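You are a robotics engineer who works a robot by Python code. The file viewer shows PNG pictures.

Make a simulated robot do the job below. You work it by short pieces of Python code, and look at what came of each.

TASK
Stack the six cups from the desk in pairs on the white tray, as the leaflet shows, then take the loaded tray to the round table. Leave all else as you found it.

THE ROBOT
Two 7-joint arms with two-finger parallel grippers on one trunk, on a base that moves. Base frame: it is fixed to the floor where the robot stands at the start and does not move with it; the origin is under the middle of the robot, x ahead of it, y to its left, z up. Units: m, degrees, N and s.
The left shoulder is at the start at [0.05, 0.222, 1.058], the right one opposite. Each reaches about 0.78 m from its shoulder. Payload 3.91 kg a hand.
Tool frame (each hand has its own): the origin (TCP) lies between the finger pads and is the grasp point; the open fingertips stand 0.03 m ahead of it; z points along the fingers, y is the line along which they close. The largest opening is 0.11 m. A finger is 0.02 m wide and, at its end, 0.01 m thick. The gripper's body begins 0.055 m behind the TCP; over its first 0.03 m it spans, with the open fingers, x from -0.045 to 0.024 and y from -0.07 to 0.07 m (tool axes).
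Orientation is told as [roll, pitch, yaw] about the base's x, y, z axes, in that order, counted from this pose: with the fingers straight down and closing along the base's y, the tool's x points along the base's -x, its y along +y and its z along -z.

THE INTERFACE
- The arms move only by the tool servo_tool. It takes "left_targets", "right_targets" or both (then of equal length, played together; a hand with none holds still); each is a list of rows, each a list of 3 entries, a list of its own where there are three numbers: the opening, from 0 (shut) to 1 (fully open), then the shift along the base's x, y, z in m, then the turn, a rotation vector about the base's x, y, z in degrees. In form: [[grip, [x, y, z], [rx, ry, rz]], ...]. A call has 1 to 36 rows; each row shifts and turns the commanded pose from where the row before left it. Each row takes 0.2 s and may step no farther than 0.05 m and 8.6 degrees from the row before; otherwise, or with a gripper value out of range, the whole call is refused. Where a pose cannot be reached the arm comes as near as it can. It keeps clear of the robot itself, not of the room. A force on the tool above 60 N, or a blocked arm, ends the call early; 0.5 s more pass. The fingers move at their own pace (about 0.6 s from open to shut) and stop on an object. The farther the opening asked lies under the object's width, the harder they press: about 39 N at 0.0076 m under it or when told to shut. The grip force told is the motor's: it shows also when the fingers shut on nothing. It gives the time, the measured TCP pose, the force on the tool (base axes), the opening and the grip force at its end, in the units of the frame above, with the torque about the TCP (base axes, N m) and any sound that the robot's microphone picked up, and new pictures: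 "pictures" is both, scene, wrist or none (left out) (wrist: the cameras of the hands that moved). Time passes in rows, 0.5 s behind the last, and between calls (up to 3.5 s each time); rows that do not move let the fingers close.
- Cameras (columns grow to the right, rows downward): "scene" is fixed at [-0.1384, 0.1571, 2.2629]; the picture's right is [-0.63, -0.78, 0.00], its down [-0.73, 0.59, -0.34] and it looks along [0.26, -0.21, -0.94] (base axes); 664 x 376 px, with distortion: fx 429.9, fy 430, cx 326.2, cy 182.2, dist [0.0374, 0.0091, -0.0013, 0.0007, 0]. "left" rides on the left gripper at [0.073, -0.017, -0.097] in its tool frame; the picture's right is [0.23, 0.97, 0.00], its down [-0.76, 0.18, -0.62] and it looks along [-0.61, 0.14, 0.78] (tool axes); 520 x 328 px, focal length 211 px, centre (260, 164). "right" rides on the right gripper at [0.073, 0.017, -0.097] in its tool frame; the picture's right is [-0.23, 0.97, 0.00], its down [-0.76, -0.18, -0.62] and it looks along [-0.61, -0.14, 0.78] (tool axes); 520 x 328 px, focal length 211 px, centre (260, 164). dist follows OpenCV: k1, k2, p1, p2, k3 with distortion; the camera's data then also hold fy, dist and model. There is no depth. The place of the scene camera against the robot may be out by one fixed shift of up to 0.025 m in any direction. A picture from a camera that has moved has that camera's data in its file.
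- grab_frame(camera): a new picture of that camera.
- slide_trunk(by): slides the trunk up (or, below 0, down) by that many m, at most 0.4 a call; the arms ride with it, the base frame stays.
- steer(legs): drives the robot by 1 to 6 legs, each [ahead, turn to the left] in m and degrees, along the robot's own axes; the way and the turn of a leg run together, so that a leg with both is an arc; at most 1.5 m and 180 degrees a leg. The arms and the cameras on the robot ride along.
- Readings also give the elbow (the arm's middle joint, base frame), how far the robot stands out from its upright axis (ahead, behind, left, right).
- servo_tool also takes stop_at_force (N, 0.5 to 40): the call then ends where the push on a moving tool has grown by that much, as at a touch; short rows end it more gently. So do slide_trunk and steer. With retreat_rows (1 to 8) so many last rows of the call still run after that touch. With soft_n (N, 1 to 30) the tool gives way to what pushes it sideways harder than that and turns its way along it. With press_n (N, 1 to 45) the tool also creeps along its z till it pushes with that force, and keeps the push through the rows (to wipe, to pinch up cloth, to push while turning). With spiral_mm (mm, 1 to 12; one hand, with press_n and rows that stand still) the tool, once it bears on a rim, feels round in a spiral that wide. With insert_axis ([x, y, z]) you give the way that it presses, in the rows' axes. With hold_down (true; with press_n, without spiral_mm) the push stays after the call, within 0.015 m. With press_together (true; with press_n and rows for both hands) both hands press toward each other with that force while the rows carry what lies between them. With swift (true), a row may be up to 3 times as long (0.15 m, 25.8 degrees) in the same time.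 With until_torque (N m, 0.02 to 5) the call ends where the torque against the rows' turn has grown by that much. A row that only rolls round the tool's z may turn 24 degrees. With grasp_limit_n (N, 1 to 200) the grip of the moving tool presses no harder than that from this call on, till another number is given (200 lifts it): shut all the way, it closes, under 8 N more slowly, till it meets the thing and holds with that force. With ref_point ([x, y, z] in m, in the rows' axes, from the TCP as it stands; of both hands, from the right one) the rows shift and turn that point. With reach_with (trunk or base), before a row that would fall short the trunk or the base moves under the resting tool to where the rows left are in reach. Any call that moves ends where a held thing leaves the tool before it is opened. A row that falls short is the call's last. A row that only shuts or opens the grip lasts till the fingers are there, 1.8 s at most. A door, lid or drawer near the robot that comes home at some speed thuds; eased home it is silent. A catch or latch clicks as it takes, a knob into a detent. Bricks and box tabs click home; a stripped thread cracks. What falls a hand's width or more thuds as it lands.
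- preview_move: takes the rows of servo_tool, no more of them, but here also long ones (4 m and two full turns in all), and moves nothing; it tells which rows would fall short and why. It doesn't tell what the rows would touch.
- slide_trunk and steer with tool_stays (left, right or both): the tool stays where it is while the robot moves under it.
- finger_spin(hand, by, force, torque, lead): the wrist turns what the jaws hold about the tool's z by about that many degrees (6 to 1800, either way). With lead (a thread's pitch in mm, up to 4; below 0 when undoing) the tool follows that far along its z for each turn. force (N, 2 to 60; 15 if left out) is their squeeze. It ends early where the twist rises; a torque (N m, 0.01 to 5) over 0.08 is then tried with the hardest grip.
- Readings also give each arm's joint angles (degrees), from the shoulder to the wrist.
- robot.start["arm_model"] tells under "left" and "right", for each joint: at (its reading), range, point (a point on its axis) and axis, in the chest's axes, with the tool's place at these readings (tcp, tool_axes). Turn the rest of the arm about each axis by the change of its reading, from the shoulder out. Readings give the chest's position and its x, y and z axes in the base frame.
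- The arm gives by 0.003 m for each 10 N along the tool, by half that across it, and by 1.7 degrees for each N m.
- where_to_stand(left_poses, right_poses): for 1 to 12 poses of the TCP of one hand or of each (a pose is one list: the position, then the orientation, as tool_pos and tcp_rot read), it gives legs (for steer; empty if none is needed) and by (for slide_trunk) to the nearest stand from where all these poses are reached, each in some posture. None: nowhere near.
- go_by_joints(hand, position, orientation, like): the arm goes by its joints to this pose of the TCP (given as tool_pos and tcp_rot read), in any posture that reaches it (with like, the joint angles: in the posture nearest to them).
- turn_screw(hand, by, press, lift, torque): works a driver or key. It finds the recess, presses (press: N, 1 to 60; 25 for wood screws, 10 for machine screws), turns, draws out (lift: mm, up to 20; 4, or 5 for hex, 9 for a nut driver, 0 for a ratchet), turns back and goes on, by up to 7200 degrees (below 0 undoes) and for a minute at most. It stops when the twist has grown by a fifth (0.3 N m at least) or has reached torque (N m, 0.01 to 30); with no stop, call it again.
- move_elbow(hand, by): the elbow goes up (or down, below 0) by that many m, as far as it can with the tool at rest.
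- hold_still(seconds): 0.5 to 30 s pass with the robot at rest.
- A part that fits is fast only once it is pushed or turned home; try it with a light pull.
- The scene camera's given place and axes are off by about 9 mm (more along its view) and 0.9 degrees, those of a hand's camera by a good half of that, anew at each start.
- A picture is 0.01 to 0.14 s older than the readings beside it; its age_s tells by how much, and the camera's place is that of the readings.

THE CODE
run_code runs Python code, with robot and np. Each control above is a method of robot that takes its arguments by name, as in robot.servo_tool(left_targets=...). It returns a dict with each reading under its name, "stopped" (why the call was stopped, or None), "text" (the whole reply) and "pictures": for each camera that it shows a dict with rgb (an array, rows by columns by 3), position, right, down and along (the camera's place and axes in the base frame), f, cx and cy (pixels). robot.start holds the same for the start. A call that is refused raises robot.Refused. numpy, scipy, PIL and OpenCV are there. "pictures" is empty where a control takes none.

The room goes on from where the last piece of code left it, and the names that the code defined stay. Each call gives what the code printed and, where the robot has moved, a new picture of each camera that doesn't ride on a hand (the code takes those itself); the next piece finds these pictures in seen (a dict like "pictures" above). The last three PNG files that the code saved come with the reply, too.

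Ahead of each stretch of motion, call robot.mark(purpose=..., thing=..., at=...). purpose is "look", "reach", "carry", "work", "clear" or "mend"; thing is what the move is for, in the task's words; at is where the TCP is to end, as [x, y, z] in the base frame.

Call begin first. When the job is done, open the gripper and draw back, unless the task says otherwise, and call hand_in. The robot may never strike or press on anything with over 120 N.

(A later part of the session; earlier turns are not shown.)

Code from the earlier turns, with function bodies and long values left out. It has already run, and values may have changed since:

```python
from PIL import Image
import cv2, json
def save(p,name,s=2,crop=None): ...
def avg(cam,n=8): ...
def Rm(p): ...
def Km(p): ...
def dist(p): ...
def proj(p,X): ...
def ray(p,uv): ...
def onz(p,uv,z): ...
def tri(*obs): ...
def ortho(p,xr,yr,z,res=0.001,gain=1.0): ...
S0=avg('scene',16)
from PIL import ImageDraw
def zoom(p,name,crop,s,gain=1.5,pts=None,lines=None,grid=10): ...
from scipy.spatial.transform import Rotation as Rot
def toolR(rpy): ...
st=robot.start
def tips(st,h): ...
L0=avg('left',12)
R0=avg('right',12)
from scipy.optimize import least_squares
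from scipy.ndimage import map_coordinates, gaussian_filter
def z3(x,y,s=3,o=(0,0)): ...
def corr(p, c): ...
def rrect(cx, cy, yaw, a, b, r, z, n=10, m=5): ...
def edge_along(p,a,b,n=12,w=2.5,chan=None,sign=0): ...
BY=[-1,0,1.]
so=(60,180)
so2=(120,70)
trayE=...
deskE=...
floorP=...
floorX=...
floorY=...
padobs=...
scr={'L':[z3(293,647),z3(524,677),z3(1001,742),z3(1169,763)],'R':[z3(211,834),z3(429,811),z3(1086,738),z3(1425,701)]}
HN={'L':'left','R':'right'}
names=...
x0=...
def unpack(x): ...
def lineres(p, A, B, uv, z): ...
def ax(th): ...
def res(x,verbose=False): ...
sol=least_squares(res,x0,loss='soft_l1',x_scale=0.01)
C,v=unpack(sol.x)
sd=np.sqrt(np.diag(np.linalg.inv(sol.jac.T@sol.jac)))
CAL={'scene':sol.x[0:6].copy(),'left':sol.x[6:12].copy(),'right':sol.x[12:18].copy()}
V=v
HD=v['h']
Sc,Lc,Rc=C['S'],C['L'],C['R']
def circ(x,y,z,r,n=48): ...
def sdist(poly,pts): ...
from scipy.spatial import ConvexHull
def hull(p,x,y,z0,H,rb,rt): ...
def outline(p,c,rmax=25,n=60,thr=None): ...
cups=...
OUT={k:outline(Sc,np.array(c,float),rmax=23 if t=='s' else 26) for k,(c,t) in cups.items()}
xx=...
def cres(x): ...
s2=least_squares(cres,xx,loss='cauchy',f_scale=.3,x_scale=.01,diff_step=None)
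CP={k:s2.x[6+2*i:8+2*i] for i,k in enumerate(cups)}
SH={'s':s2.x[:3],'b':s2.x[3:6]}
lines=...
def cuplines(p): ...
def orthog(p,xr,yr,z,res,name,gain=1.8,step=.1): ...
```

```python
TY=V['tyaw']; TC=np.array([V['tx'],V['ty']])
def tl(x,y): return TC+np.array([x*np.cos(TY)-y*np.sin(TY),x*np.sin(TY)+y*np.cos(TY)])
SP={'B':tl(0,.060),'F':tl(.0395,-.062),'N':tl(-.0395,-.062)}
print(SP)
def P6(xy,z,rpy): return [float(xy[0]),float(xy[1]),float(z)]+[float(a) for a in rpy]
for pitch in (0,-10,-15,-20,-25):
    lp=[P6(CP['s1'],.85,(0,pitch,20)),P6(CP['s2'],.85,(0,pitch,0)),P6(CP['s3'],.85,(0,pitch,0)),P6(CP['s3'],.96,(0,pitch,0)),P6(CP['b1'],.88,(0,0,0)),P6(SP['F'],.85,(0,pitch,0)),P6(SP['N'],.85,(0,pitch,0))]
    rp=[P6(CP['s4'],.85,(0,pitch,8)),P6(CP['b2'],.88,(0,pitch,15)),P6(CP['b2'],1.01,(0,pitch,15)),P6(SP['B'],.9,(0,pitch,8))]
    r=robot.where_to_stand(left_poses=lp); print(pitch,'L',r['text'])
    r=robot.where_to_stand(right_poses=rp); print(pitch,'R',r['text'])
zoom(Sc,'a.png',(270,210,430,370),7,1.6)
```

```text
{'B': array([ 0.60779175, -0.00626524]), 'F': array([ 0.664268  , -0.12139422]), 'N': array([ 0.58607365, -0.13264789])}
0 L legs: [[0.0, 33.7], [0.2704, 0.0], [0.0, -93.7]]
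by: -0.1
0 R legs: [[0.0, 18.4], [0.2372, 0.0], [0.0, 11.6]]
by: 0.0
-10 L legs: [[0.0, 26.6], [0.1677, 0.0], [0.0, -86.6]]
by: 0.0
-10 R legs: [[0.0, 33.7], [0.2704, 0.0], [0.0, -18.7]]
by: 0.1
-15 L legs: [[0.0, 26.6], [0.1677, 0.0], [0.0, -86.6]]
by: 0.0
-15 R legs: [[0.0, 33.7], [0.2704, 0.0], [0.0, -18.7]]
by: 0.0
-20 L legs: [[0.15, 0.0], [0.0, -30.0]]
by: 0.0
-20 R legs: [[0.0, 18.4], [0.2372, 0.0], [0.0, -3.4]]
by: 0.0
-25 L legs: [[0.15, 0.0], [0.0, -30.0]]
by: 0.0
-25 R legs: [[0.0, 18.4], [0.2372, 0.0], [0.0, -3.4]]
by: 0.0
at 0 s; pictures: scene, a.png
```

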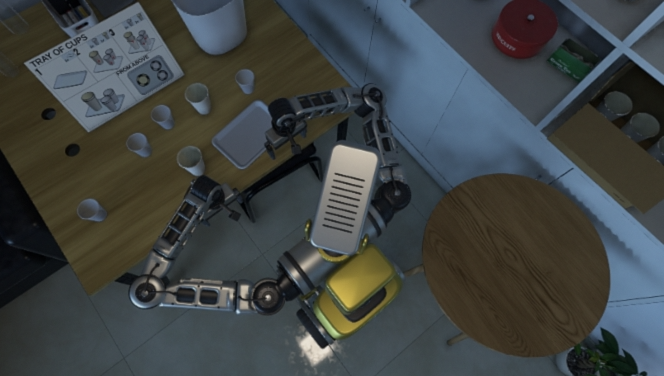

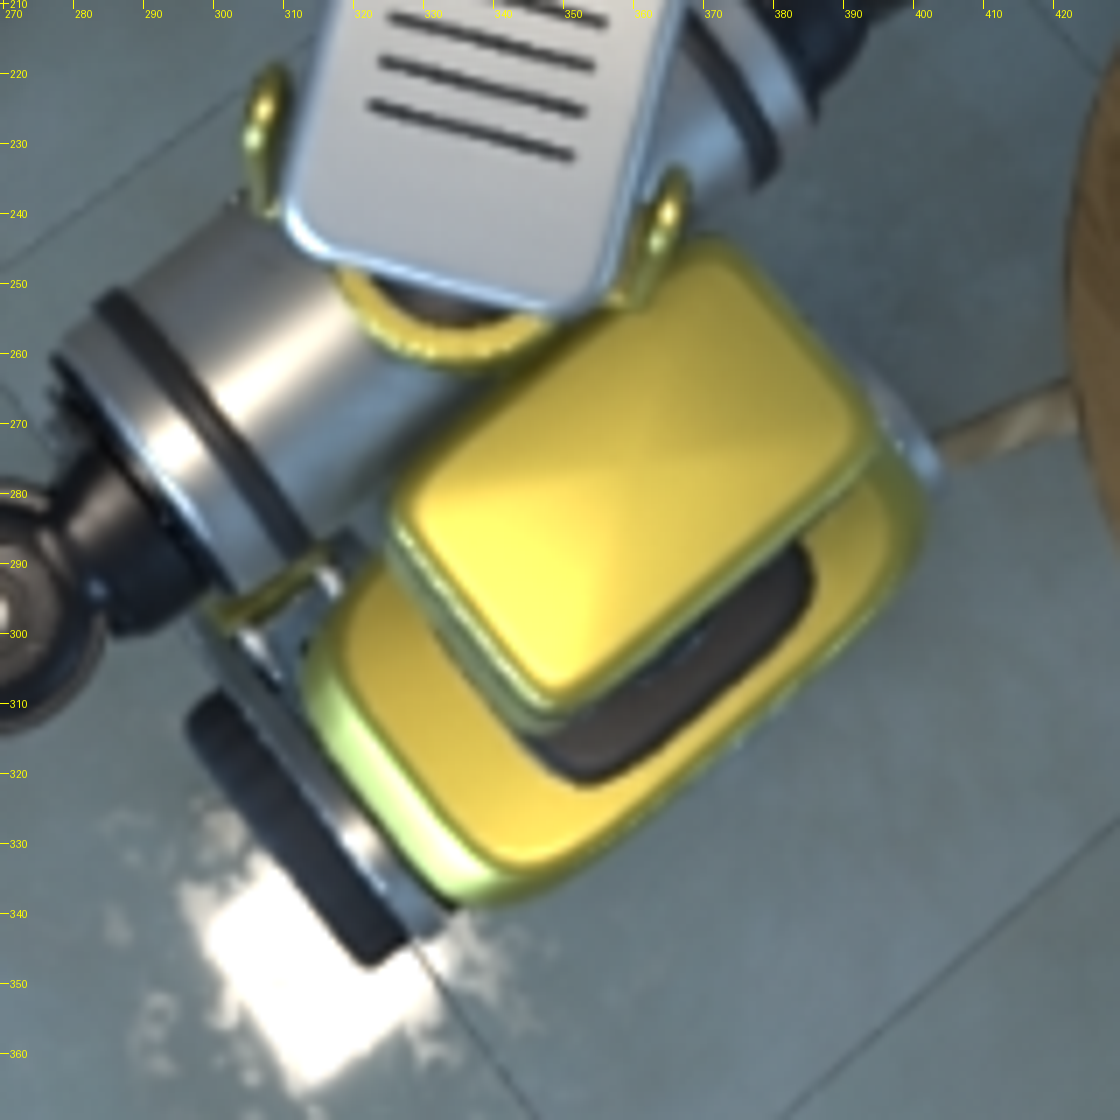

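```python
from scipy.spatial.transform import Slerp
from scipy.interpolate import PchipInterpolator
ST=dict(robot.start)
def eul(rpy): return Rot.from_euler('xyz',rpy,degrees=True)
def cur(h): return np.array(ST[h+'_tool_pos'],float),eul(ST[h+'_tcp_rot']),ST[h+'_finger_gap']
def path(p0,r0,g0,wps,v=0.04,w=7.0,n=None,blend=0.04,ease=True):
    # wps: list of (pos, rpy or Rot or None, gap or None); corners are rounded
    P=[np.array(p0,float)];Rr=[r0];G=[g0]
    for p,r,g in wps:
        P.append(np.array(p,float)); Rr.append(Rr[-1] if r is None else (r if isinstance(r,Rot) else eul(r))); G.append(G[-1] if g is None else g)
    seg=[max(np.linalg.norm(P[i+1]-P[i])/v,np.degrees((Rr[i+1]*Rr[i].inv()).magnitude())/w,1e-3) for i in range(len(P)-1)]
    S=np.r_[0,np.cumsum(seg)]; P=np.array(P); sl=Slerp(S,Rot.concatenate(Rr))
    def pos(s):
        for i in range(1,len(P)-1):
            b=min(blend/v,seg[i-1]*.5,seg[i]*.5)
            if b>0 and abs(s-S[i])<b:
                t=(s-S[i]+b)/(2*b); a=P[i]+(P[i-1]-P[i])*b/seg[i-1]; c=P[i]+(P[i+1]-P[i])*b/seg[i]
                return (1-t)**2*a+2*t*(1-t)*P[i]+t*t*c
        return np.array([np.interp(s,S,P[:,k]) for k in range(3)])
    def prof(n):
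        k=np.ones(n)
        if ease and n>=4: k[0]=.45;k[-1]=.3;k[-2]=.7;k[1]=.85
        return k
    if n is None:
        n=1
        while prof(n).sum()<S[-1]-1e-6: n+=1
    k=prof(n); ss=np.minimum(np.cumsum(k)/k.sum()*S[-1],S[-1])
    rows=[];pp=P[0];rr=r0
    for s in ss:
        p=pos(s); r=sl(s); g=np.interp(s,S,G)
        rows.append([float(np.clip(g/.11,0,1)),[float(a) for a in p-pp],[float(a) for a in (r*rr.inv()).as_rotvec(degrees=True)]]); pp=p; rr=r
    return rows
def upd(r):
    for k,val in r.items():
        if k not in('pictures',): ST[k]=val
def show(r,hs=('left','right')):
    print('t',r.get('time'),'stopped:',r.get('stopped'))
    for h in hs:
        print(h,r[h+'_tool_pos'],r[h+'_tcp_rot'],'F',r[h+'_force'],'gap',r[h+'_finger_gap'],'gf',r[h+'_grasp_force'],'elb',r[h+'_elbow'],'q',r[h+'_joint angles'])
    known=('time','left_','right_','trunk','robot x','stands','chest','at ')
    for l in r['text'].split('\n'):
        if not l.startswith(known): print('  >',l)
def prev(h,wps,dx=0,**kw):
    p,r,g=cur(h); rows=path(p,r,g,[(np.array(a)-[dx,0,0],b,c) for a,b,c in wps],ease=False,**kw)
    return robot.preview_move(**{h+'_targets':rows})['text']
def X(xy,z): return np.array([xy[0],xy[1],z],float)
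dx=.2
for pitch in(-10,-15,-20):
    print('== pitch',pitch)
    print('s4',prev('right',[(X(CP['s4'],.93),(0,pitch,8),None),(X(CP['s4'],.845),None,None),(X(CP['s4'],.93),None,None),(X(SP['F'],.93),None,None),(X(SP['F'],.85),None,None)],dx,v=.06,w=12))
    print('b2',prev('right',[(X(CP['b2'],.97),(0,pitch,8),None),(X(CP['b2'],.875),None,None),(X(CP['b2'],.95),None,None),(X(SP['B'],1.03),None,None),(X(SP['B'],.9),None,None)],dx,v=.06,w=12))
    for k,s in(('s1','N'),('s2','N'),('s3','F')):
        print(k,prev('left',[(X(CP[k],.93),(0,pitch,8),None),(X(CP[k],.845),None,None),(X(CP[k],.96),None,None),(X(SP[s],1.0),None,None),(X(SP[s],.85),None,None)],dx,v=.08,w=12))
```

```text
== pitch -10
s4 every row is in reach
b2 every row is in reach
s1 left hand would fall short: row 15, 16, 17, 18 (row 15: the arm would meet the other arm; short by 0.045 m and 0.0 degrees; the last pose is in reach with the trunk moved by 0.1 m; with reach_with the robot looks for a place from which the rows are in reach)
s2 left hand would fall short: row 11, 12, 13, 14 (row 11: the arm would meet the other arm; short by 0.061 m and 0.0 degrees; the last pose is in reach with the trunk moved by 0.1 m; with reach_with the robot looks for a place from which the rows are in reach)
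s3 left hand would fall short: row 11, 12, 13 (row 11: the arm would meet the other arm; short by 0.043 m and 0.0 degrees; the last pose is in reach with the trunk moved by 0.1 m; with reach_with the robot looks for a place from which the rows are in reach)
== pitch -15
s4 every row is in reach
b2 every row is in reach
s1 left hand would fall short: row 15, 16, 17, 18 (row 15: the arm would meet the other arm; short by 0.049 m and 0.0 degrees; another posture of the arm reaches the last pose; with reach_with the robot looks for a place from which the rows are in reach)
s2 left hand would fall short: row 11, 12, 13, 14 (row 11: the arm would meet the other arm; short by 0.067 m and 0.0 degrees; another posture of the arm reaches the last pose; with reach_with the robot looks for a place from which the rows are in reach)
s3 left hand would fall short: row 11, 12, 13 (row 11: the arm would meet the other arm; short by 0.063 m and 0.0 degrees; the last pose is in reach with the trunk moved by 0.1 m; with reach_with the robot looks for a place from which the rows are in reach)
== pitch -20
s4 every row is in reach
b2 every row is in reach
s1 left hand would fall short: row 15, 16, 17, 18 (row 15: the arm would meet the other arm; short by 0.051 m and 0.0 degrees; another posture of the arm reaches the last pose; with reach_with the robot looks for a place from which the rows are in reach)
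s2 left hand would fall short: row 11, 12, 13, 14 (row 11: the arm would meet the other arm; short by 0.071 m and 0.0 degrees; another posture of the arm reaches the last pose; with reach_with the robot looks for a place from which the rows are in reach)
s3 left hand would fall short: row 10, 11, 12, 13 (row 10: the arm would meet the other arm; short by 0.013 m and 0.0 degrees; the last pose is in reach with the trunk moved by 0.1 m; with reach_with the robot looks for a place from which the rows are in reach)
at 0 s; pictures: scene
```

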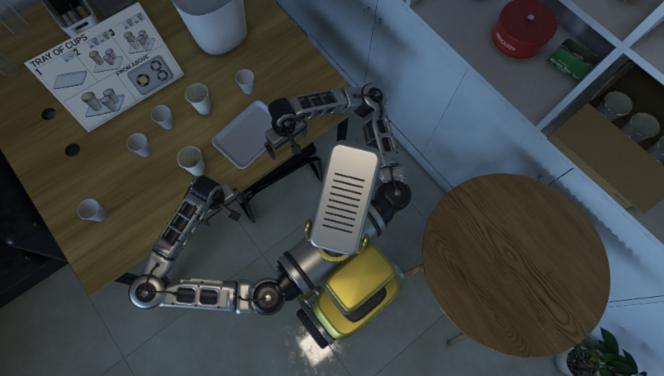

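```python
for dx in (.2,.22):
  for pitch in(0,-6):
    print('== pitch',pitch,dx)
    print('s4',prev('right',[(X(CP['s4'],.93),(0,pitch,8),None),(X(CP['s4'],.845),None,None),(X(CP['s4'],.93),None,None),(X(SP['F'],.93),None,None),(X(SP['F'],.85),None,None)],dx,v=.06,w=12))
    print('b2',prev('right',[(X(CP['b2'],.97),(0,pitch,8),None),(X(CP['b2'],.875),None,None),(X(CP['b2'],.95),None,None),(X(SP['B'],1.03),None,None),(X(SP['B'],.9),None,None)],dx,v=.06,w=12))
    for k,s in(('s1','N'),('s2','N'),('s3','F')):
        print(k,prev('left',[(X(CP[k],.93),(0,pitch,8),None),(X(CP[k],.845),None,None),(X(CP[k],.96),None,None),(X((.7,.2),1.01),None,None)],dx,v=.08,w=12))
for a in (40,50):
  for h,s in(('left',1),('right',-1)):
    print(h,a,prev(h,[(X(tl(0,s*.19),.9),(-s*a,0,8),None),(X(tl(0,s*.135),.78),None,None)],.2,v=.05,w=10))
```

```text
== pitch 0 0.2
s4 every row is in reach
b2 right hand would fall short: row 4, 5, 6, 7, 8 (row 4: the arm is stretched; short by 0.007 m and 0.0 degrees; another posture of the arm reaches the last pose; with reach_with the robot looks for a place from which the rows are in reach)
s1 every row is in reach
s2 every row is in reach
s3 left hand would fall short: row 4, 5, 6, 7 (row 4: joint 4 at its end (1 is at the shoulder); short by 0.009 m and 0.0 degrees; another posture of the arm reaches the last pose; with reach_with the robot looks for a place from which the rows are in reach)
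== pitch -6 0.2
s4 every row is in reach
b2 right hand would fall short: row 5, 6, 7 (row 5: the arm is stretched; short by 0.021 m and 1.0 degrees; another posture of the arm reaches the last pose; with reach_with the robot looks for a place from which the rows are in reach)
s1 every row is in reach
s2 every row is in reach
s3 every row is in reach
== pitch 0 0.22
s4 every row is in reach
b2 right hand would fall short: row 4, 5, 6, 7 (row 4: the arm is stretched; short by 0.008 m and 0.0 degrees; another posture of the arm reaches the last pose; with reach_with the robot looks for a place from which the rows are in reach)
s1 every row is in reach
s2 every row is in reach
s3 every row is in reach
== pitch -6 0.22
s4 every row is in reach
b2 every row is in reach
s1 every row is in reach
s2 every row is in reach
s3 every row is in reach
left 40 every row is in reach
right 40 every row is in reach
left 50 every row is in reach
right 50 every row is in reach
at 0 s; pictures: scene
```

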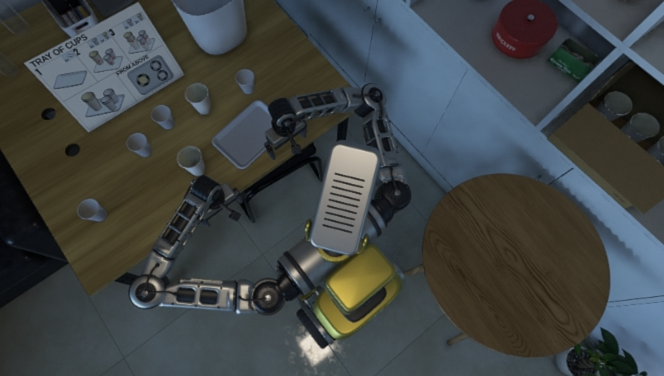

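```python
robot.mark(purpose='reach',thing='the cups on the desk',at=[0.57,0.183,0.97])
r=robot.steer(legs=[[0.21,0]]); upd(r); print(r['text'])
def cam(c,n=6): return corr(avg(c,n),CAL[c])
L1=cam('left',10); R1=cam('right',10); S1=cam('scene',10)
zoom(L1,'a.png',(0,0,520,328),3,1.5,lines=cuplines(L1),grid=20)
zoom(R1,'b.png',(0,0,520,328),3,1.5,lines=cuplines(R1),grid=20)
```

```text
time: 1.9
left_tool_pos: [0.5649, 0.1865, 0.9699]
left_tcp_rot: [-0.1, 0.0, 0.3]
left_force: [-0.7, 0.2, -0.2]
left_moment: [0.0, 0.04, -0.01]
left_finger_gap: 0.11
left_grasp_force: 0.1
left_joint angles: [103.2, 51.7, -84.2, 120.0, 105.4, -99.7, 70.0]
left_elbow: [0.4475, 0.4446, 1.1077]
right_tool_pos: [0.5995, -0.0932, 1.0235]
right_tcp_rot: [-0.1, 0.0, 0.3]
right_force: [1.2, -0.6, -0.1]
right_moment: [0.04, 0.03, 0.02]
right_finger_gap: 0.1097
right_grasp_force: 0.1
right_joint angles: [98.5, 29.4, -70.1, 102.9, -76.6, 111.5, -102.6]
right_elbow: [0.5243, -0.3511, 1.1034]
trunk travel left (down, up): [-0.3, 0.182]
robot x, y, heading: [0.2057, 0.0014, 0.4]
stands out: [0.437, 0.293, 0.505, 0.417]
chest position: [0.2075, -0.0003, 1.0582]
chest axes: [[1.0, 0.0055, -0.0002], [-0.0055, 1.0, 0.0], [0.0002, 0.0, 1.0]]
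at 2 s; pictures: scene, a.png, b.png
```

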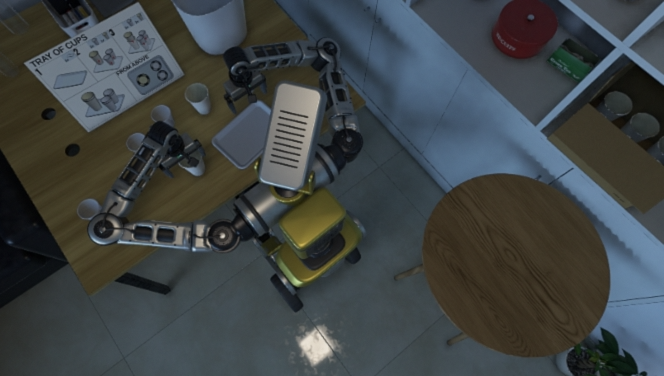

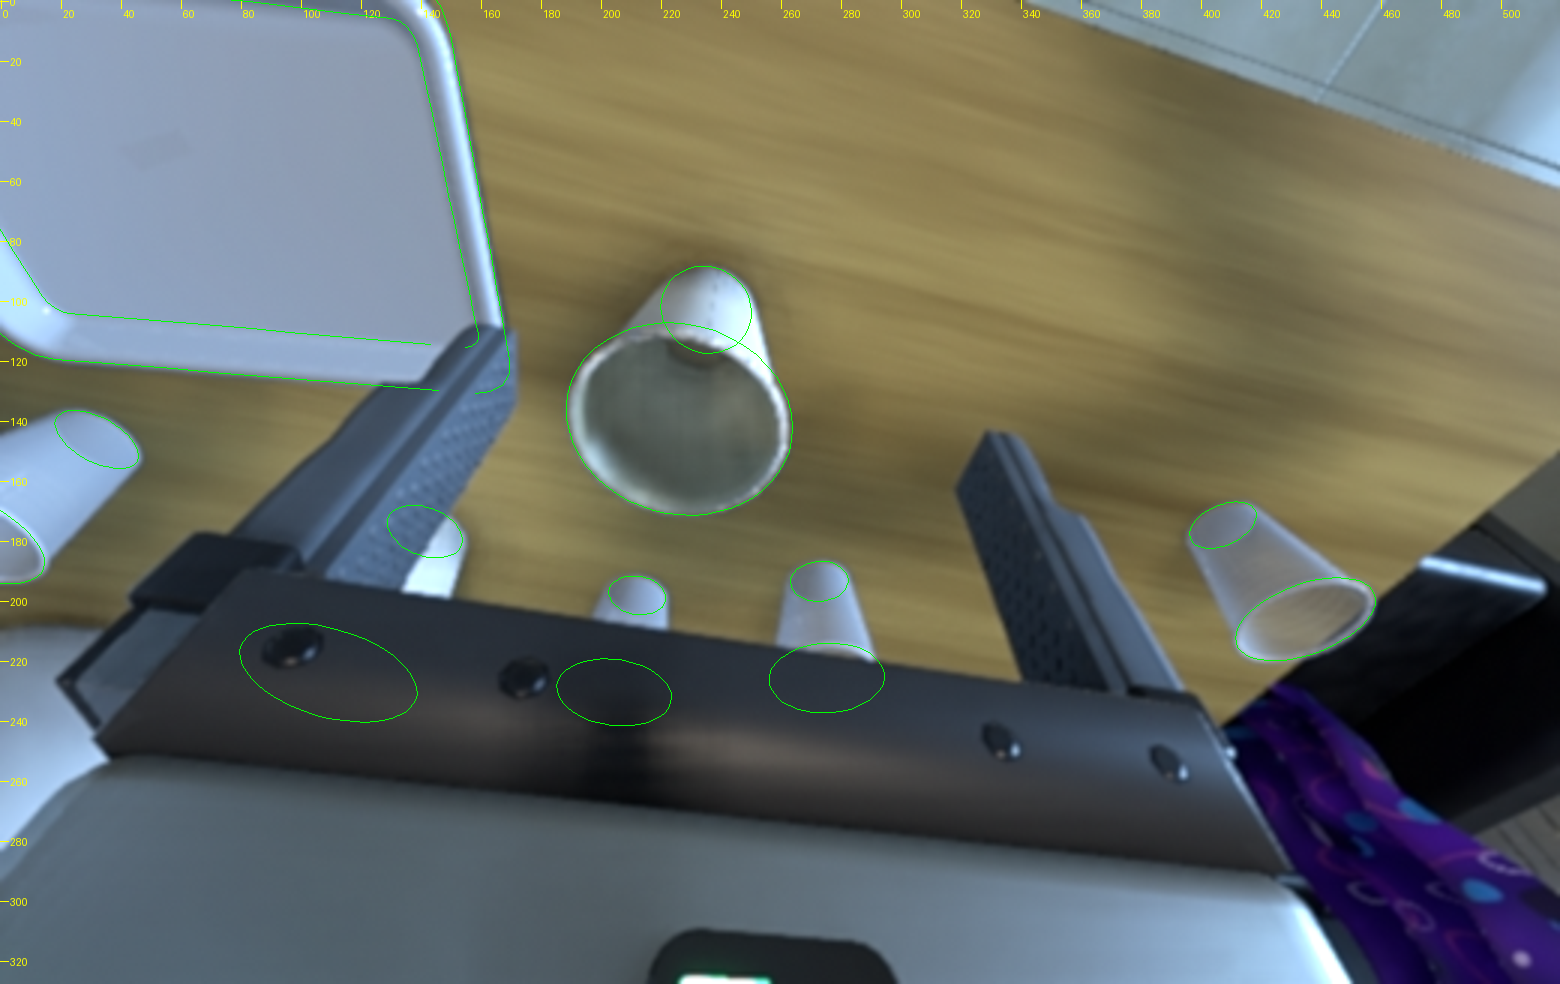

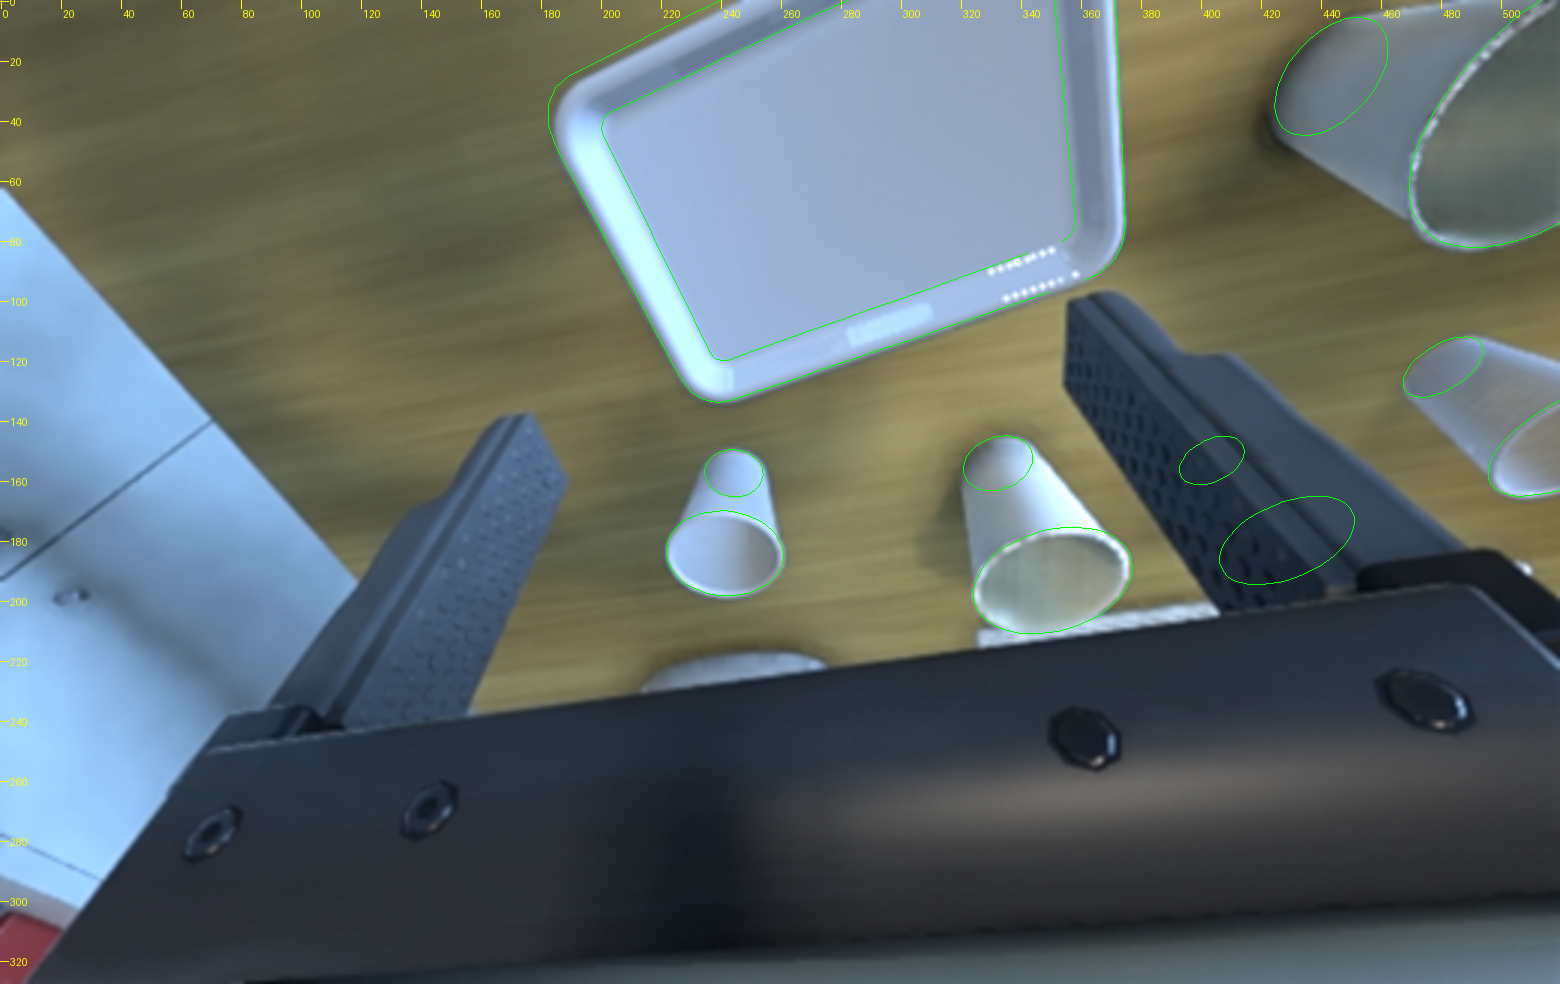

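```python
import subprocess,sys
try:
    import matplotlib; print('mpl')
except Exception as e: print(e)
def xsec(p,side,along,ur=(-.035,.015),zr=(-.006,.034),res=.0001):
    # cross-section: u outward from the fitted outer edge, z above the desk
    us=np.arange(*ur,res); zs=np.arange(zr[1],zr[0],-res); U,Z=np.meshgrid(us,zs); acc=0
    for a in along:
        if side=='near': lx,ly=-(V['tb']+U),a+0*U
        if side=='far': lx,ly=(V['tb']+U),a+0*U
        if side=='left': lx,ly=a+0*U,V['ta']+U
        if side=='right': lx,ly=a+0*U,-(V['ta']+U)
        P=np.c_[(TC[0]+lx*np.cos(TY)-ly*np.sin(TY)).ravel(),(TC[1]+lx*np.sin(TY)+ly*np.cos(TY)).ravel(),(HD+Z).ravel()]
        uv=proj(p,P).astype(np.float32)
        acc=acc+cv2.remap(p['f32'],uv[:,0].reshape(U.shape),uv[:,1].reshape(U.shape),cv2.INTER_CUBIC)
    im=acc/len(along); lo,hi=np.percentile(im,1),im.max(); im=Image.fromarray(np.clip((im-lo)/(hi-lo)*255,0,255).astype(np.uint8)); d=ImageDraw.Draw(im)
    for u in np.arange(-.03,.011,.005):
        for z in np.arange(0,.031,.005):
            x=(u-ur[0])/res;y=(zr[1]-z)/res; d.ellipse([x-1,y-1,x+1,y+1],fill='red' if abs(u)>1e-6 and z>1e-6 else 'lime')
    return im
A=np.linspace(-.02,.02,15)
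views=[('R0 near',Rc,'near',A),('L0 near',Lc,'near',A-.05),('R1 near',R1,'near',A*.5-.08),('R0 far',Rc,'far',A),('R1 far',R1,'far',A-.05),('L1 far',L1,'far',A+.03),('L1 left',L1,'left',A),('R1 left',R1,'left',A+.03),('L0 right',Lc,'right',A-.02),('R1 right',R1,'right',A),('R0 right',Rc,'right',A),('L0 left',Lc,'left',A*.5+.03)]
W=Image.new('RGB',(1500,1600))
for i,(n,p,s,a) in enumerate(views):
    im=xsec(p,s,a); ImageDraw.Draw(im).text((5,5),n,fill='yellow'); W.paste(im,((i%3)*500,(i//3)*400))
W.save('a.png')
zoom(R1,'b.png',(170,0,390,140),7,1.3)
zoom(L1,'c.png',(0,0,200,140),7,1.4)
```

```text
No module named 'matplotlib'
at 2 s; pictures: a.png, b.png, c.png
```

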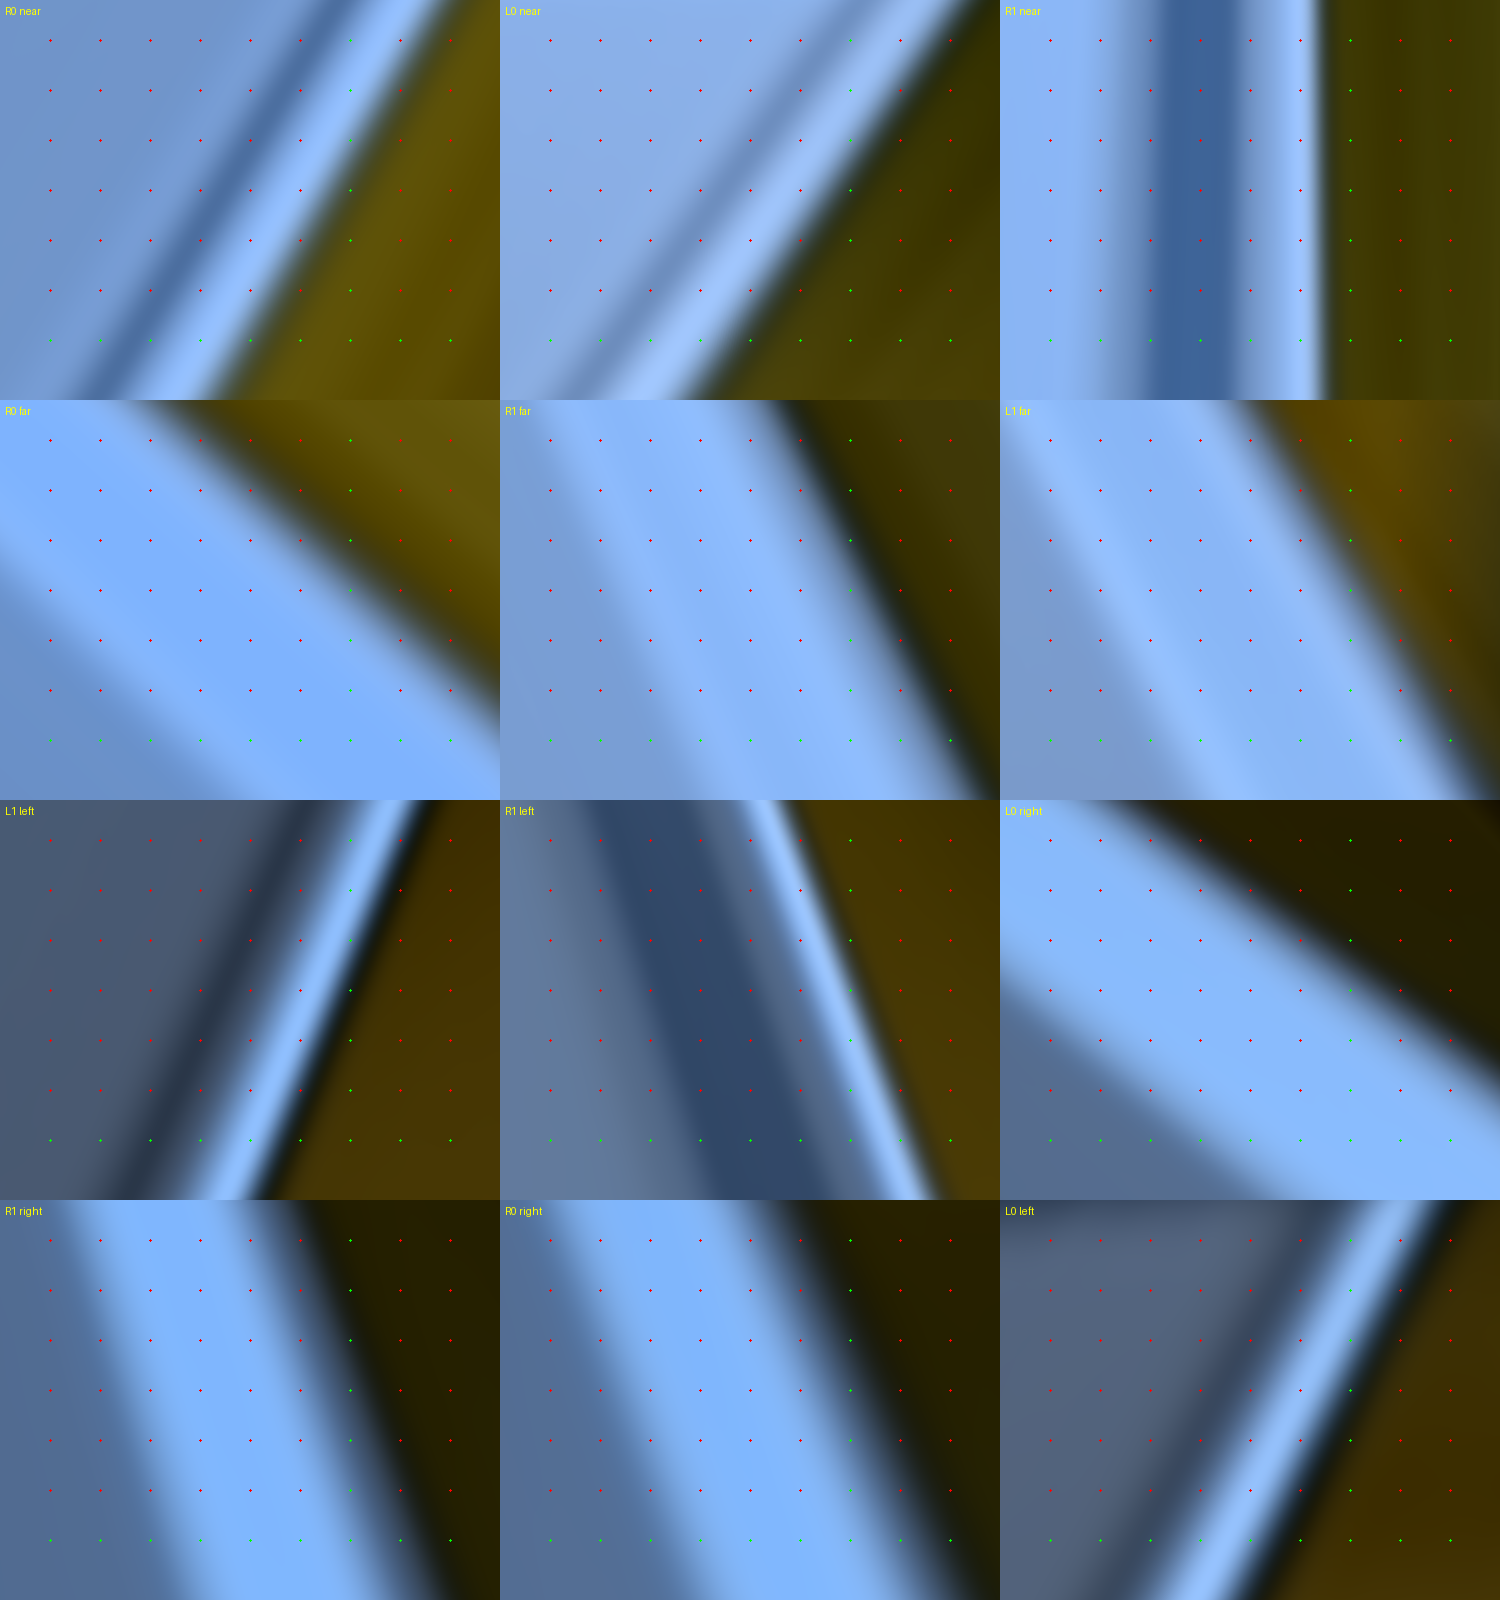

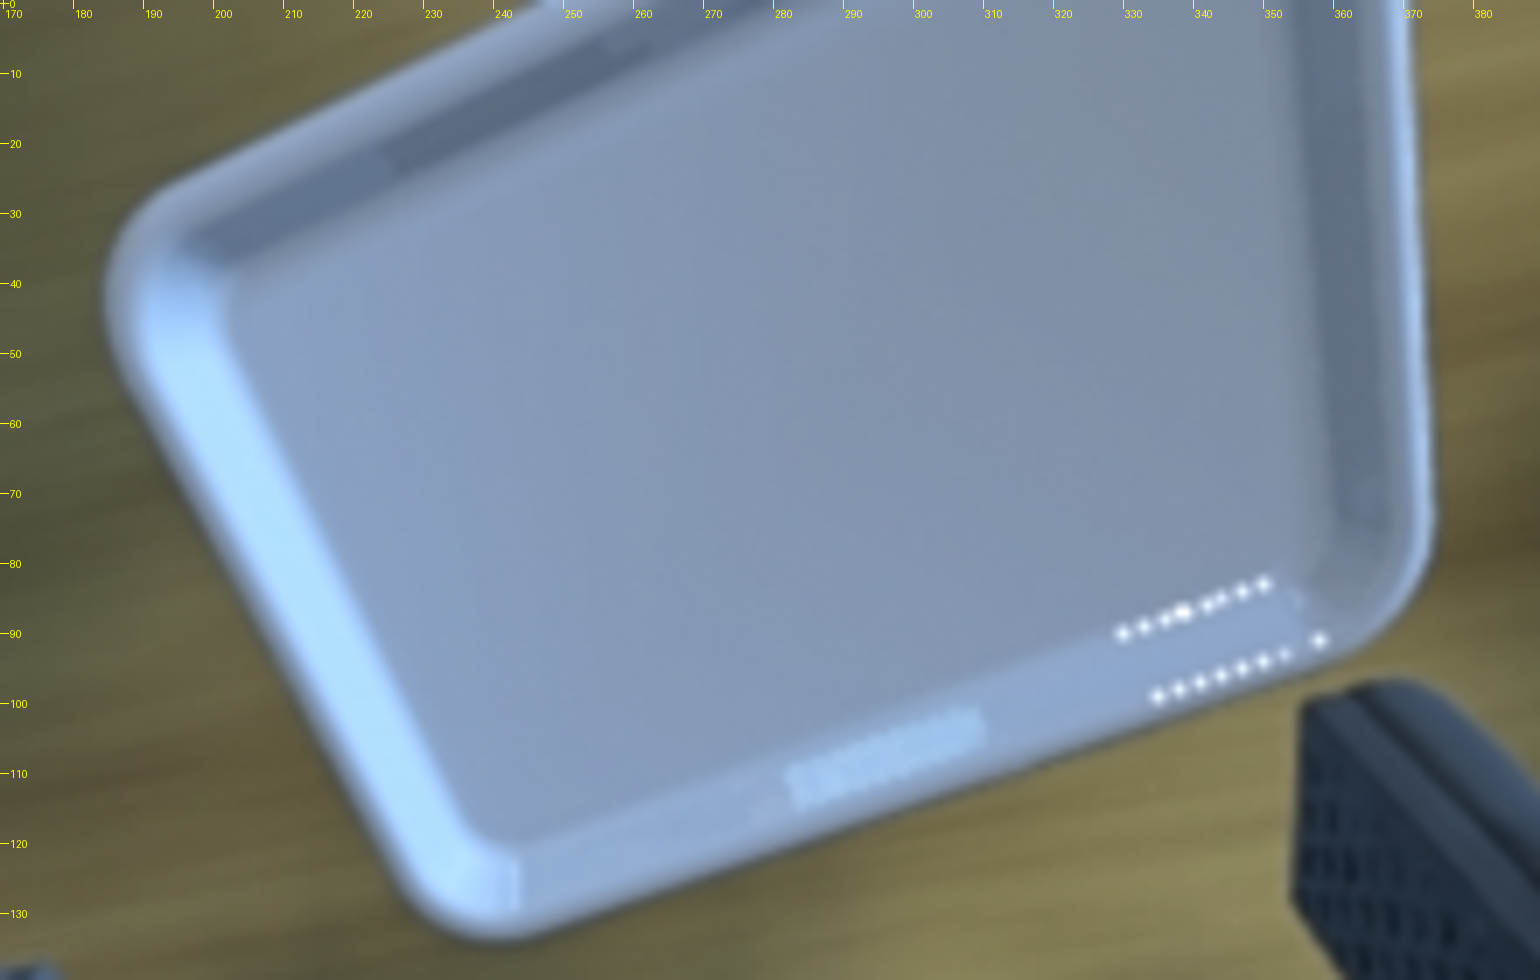

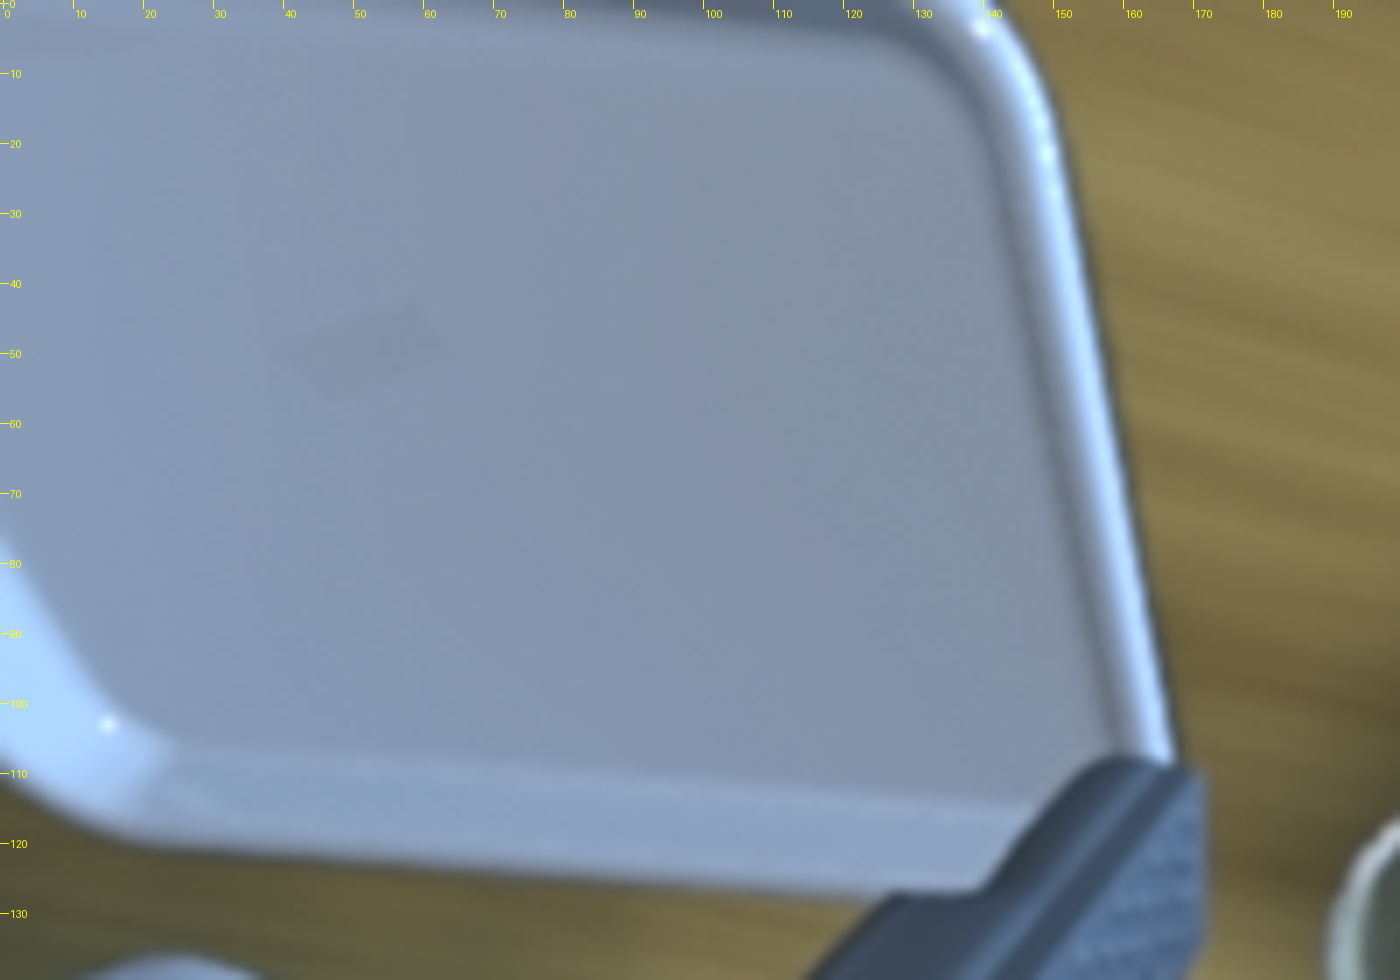

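```python
def go(left=None,right=None,v=0.04,w=6.5,blend=0.03,extra=None,check=True,**kw):
    W={h:wp for h,wp in(('left',left),('right',right)) if wp is not None}
    def start(h):
        p,r,g=cur(h); return p,r,GRIP[h]
    n=max(len(path(*start(h),W[h],v=v,w=w,blend=blend)) for h in W)
    rows={h+'_targets':path(*start(h),W[h],v=v,w=w,blend=blend,n=n) for h in W}
    if check:
        t=robot.preview_move(**rows)['text']
        if 'every row is in reach' not in t or 'fall short' in t: print('PREVIEW:',t); raise RuntimeError('not moved')
    r=robot.servo_tool(**rows,**kw); upd(r)
    for h in W: GRIP[h]=rows[h+'_targets'][-1][0]*.11
    print('rows',n); show(r,list(W)); return r
def grip(lim=None,**g):
    rows={h+'_targets':[[float(a/.11),[0,0,0],[0,0,0]]] for h,a in g.items()}
    r=robot.servo_tool(**rows,**({'grasp_limit_n':lim} if lim else {})); upd(r); GRIP.update(g); show(r,list(g)); return r
GRIP={'left':.11,'right':.11}
ZS=HD+SH['s'][0]; ZB=HD+SH['b'][0]
pl=X(CP['b1'],ZB+.010); pr=X(CP['s4'],ZS+.010)
robot.mark(purpose='reach',thing='a large cup (left hand) and a small cup (right hand)',at=pl.tolist())
r=go(left=[(pl+[0,0,.055],(0,0,8),.11),(pl,None,None)],right=[(pr+[0,0,.06],(0,0,8),.096),(pr,None,None)])
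L2=cam('left'); R2=cam('right')
zoom(L2,'a.png',(0,0,520,328),2,1.5,lines=cuplines(L2),grid=20)
zoom(R2,'b.png',(0,0,520,328),2,1.5,lines=cuplines(R2),grid=20)
```

```text
rows 10
t 4.3 stopped: None
left [0.6245, 0.1673, 0.8735] [1.4, 0.1, 8.1] F [-0.8, 1.9, 6.6] gap 0.11 gf 0.0 elb [0.4851, 0.4152, 1.0686] q [93.3, 43.5, -92.7, 108.6, 91.8, -90.2, 72.7]
right [0.7883, -0.1741, 0.8437] [0.3, -0.1, 7.8] F [0.6, -0.7, 0.0] gap 0.096 gf 0.1 elb [0.5407, -0.3204, 1.039] q [86.7, 23.9, -88.3, 58.2, -92.5, 88.5, -153.2]
  > left joints allow a turn about the tool's z of: [240.0, -100.0]
  > right joints allow a turn about the tool's z of: [320.0, -10.0]
at 4 s; pictures: scene, a.png, b.png
```

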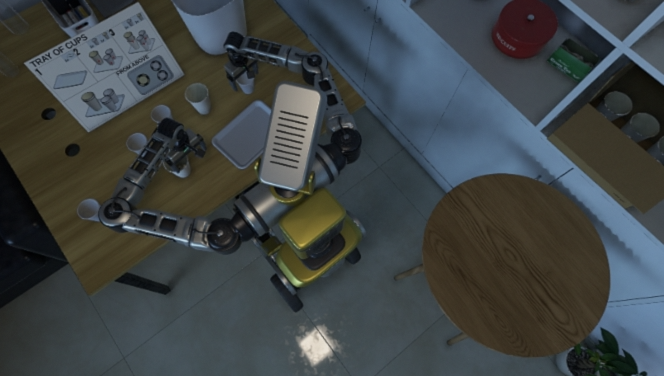

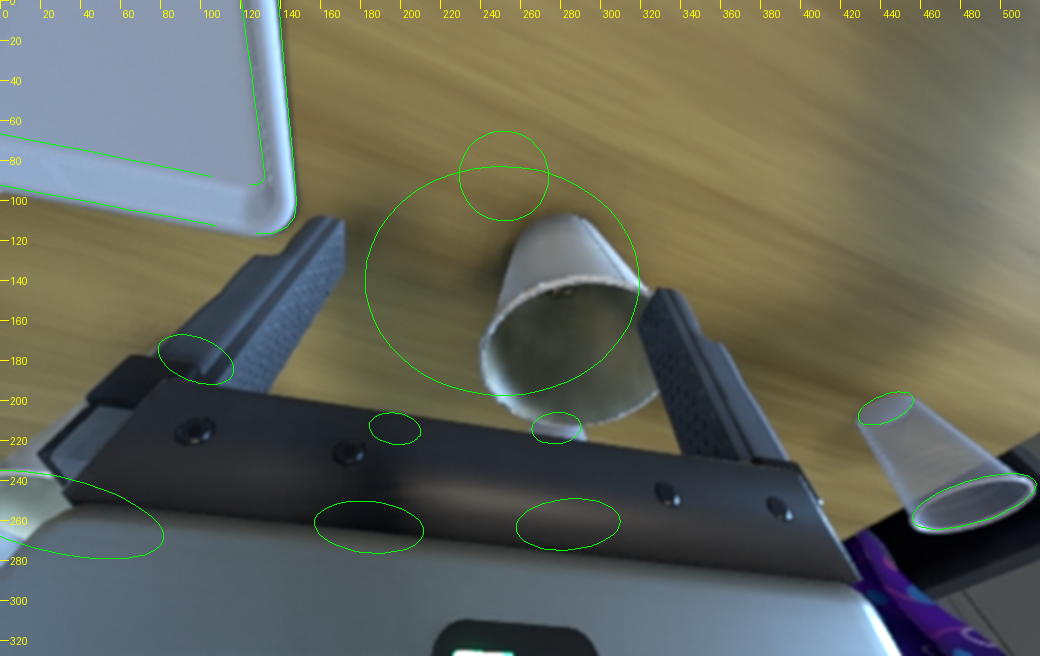

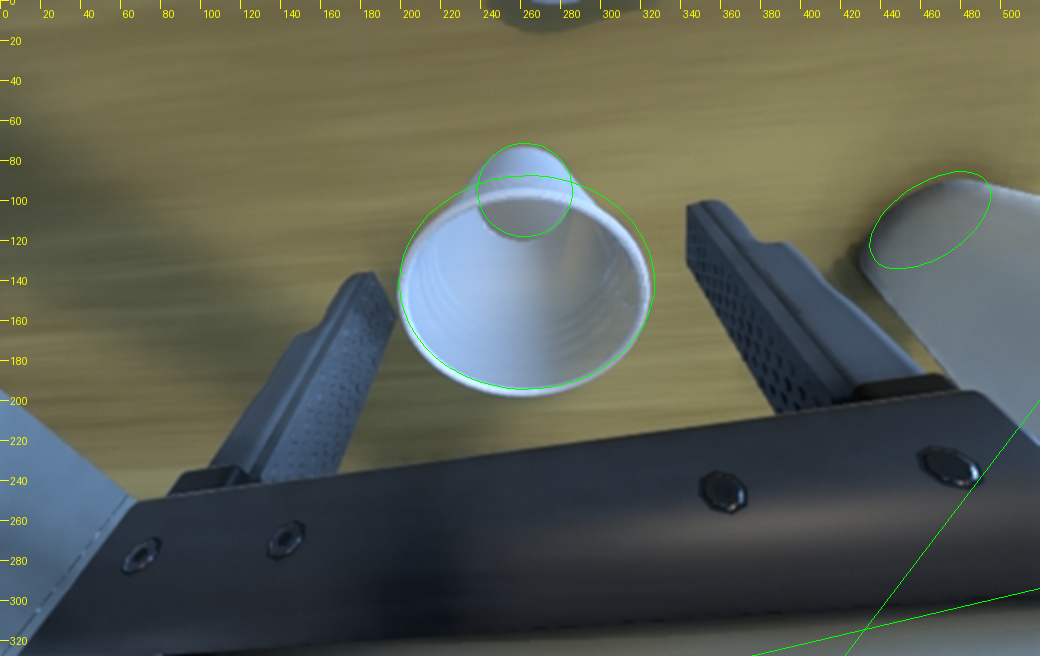

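```python
print(r['text'])
r=robot.hold_still(seconds=0.5); upd(r); print(r['text'])
L2=cam('left'); R2=cam('right'); S2=cam('scene')
zoom(L2,'a.png',(120,40,400,260),5,1.6,grid=10)
zoom(S2,'b.png',(110,70,280,220),8,1.8,lines=cuplines(S2))
```

```text
time: 4.3
left_tool_pos: [0.6245, 0.1673, 0.8735]
left_tcp_rot: [1.4, 0.1, 8.1]
left_force: [-0.8, 1.9, 6.6]
left_moment: [0.38, 0.12, 0.04]
left_finger_gap: 0.11
left_grasp_force: 0.0
left_joint angles: [93.3, 43.5, -92.7, 108.6, 91.8, -90.2, 72.7]
left_elbow: [0.4851, 0.4152, 1.0686]
right_tool_pos: [0.7883, -0.1741, 0.8437]
right_tcp_rot: [0.3, -0.1, 7.8]
right_force: [0.6, -0.7, 0.0]
right_moment: [0.01, -0.01, -0.02]
right_finger_gap: 0.096
right_grasp_force: 0.1
right_joint angles: [86.7, 23.9, -88.3, 58.2, -92.5, 88.5, -153.2]
right_elbow: [0.5407, -0.3204, 1.039]
left joints allow a turn about the tool's z of: [240.0, -100.0]
right joints allow a turn about the tool's z of: [320.0, -10.0]
trunk travel left (down, up): [-0.3, 0.182]
robot x, y, heading: [0.2098, 0.0034, 0.2]
stands out: [0.626, 0.293, 0.473, 0.387]
chest position: [0.209, 0.0004, 1.0555]
chest axes: [[1.0, 0.0056, 0.0005], [-0.0056, 1.0, 0.0001], [-0.0005, -0.0001, 1.0]]
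time: 4.8
left_tool_pos: [0.6252, 0.1683, 0.8724]
left_tcp_rot: [1.0, 0.0, 8.0]
left_force: [-0.8, 1.5, 5.3]
left_mean force: [-0.77, 1.54, 5.55]
left_moment: [0.33, 0.04, 0.06]
left_finger_gap: 0.11
left_grasp_force: 0.1
left_joint angles: [93.2, 43.7, -92.6, 108.7, 91.7, -89.8, 72.6]
left_elbow: [0.4808, 0.4171, 1.0681]
right_tool_pos: [0.7882, -0.1741, 0.8439]
right_tcp_rot: [0.3, -0.1, 7.8]
right_force: [0.2, 0.0, 0.1]
right_mean force: [-0.23, 0.04, 0.6]
right_moment: [0.01, 0.02, 0.02]
right_finger_gap: 0.096
right_grasp_force: 0.1
right_joint angles: [86.7, 23.9, -88.3, 58.2, -92.5, 88.5, -153.1]
right_elbow: [0.5407, -0.3204, 1.039]
trunk travel left (down, up): [-0.3, 0.182]
robot x, y, heading: [0.2098, 0.0034, 0.2]
stands out: [0.626, 0.293, 0.474, 0.387]
chest position: [0.209, 0.0004, 1.0555]
chest axes: [[1.0, 0.0056, 0.0004], [-0.0056, 1.0, 0.0], [-0.0004, 0.0, 1.0]]
at 5 s; pictures: scene, a.png, b.png
```

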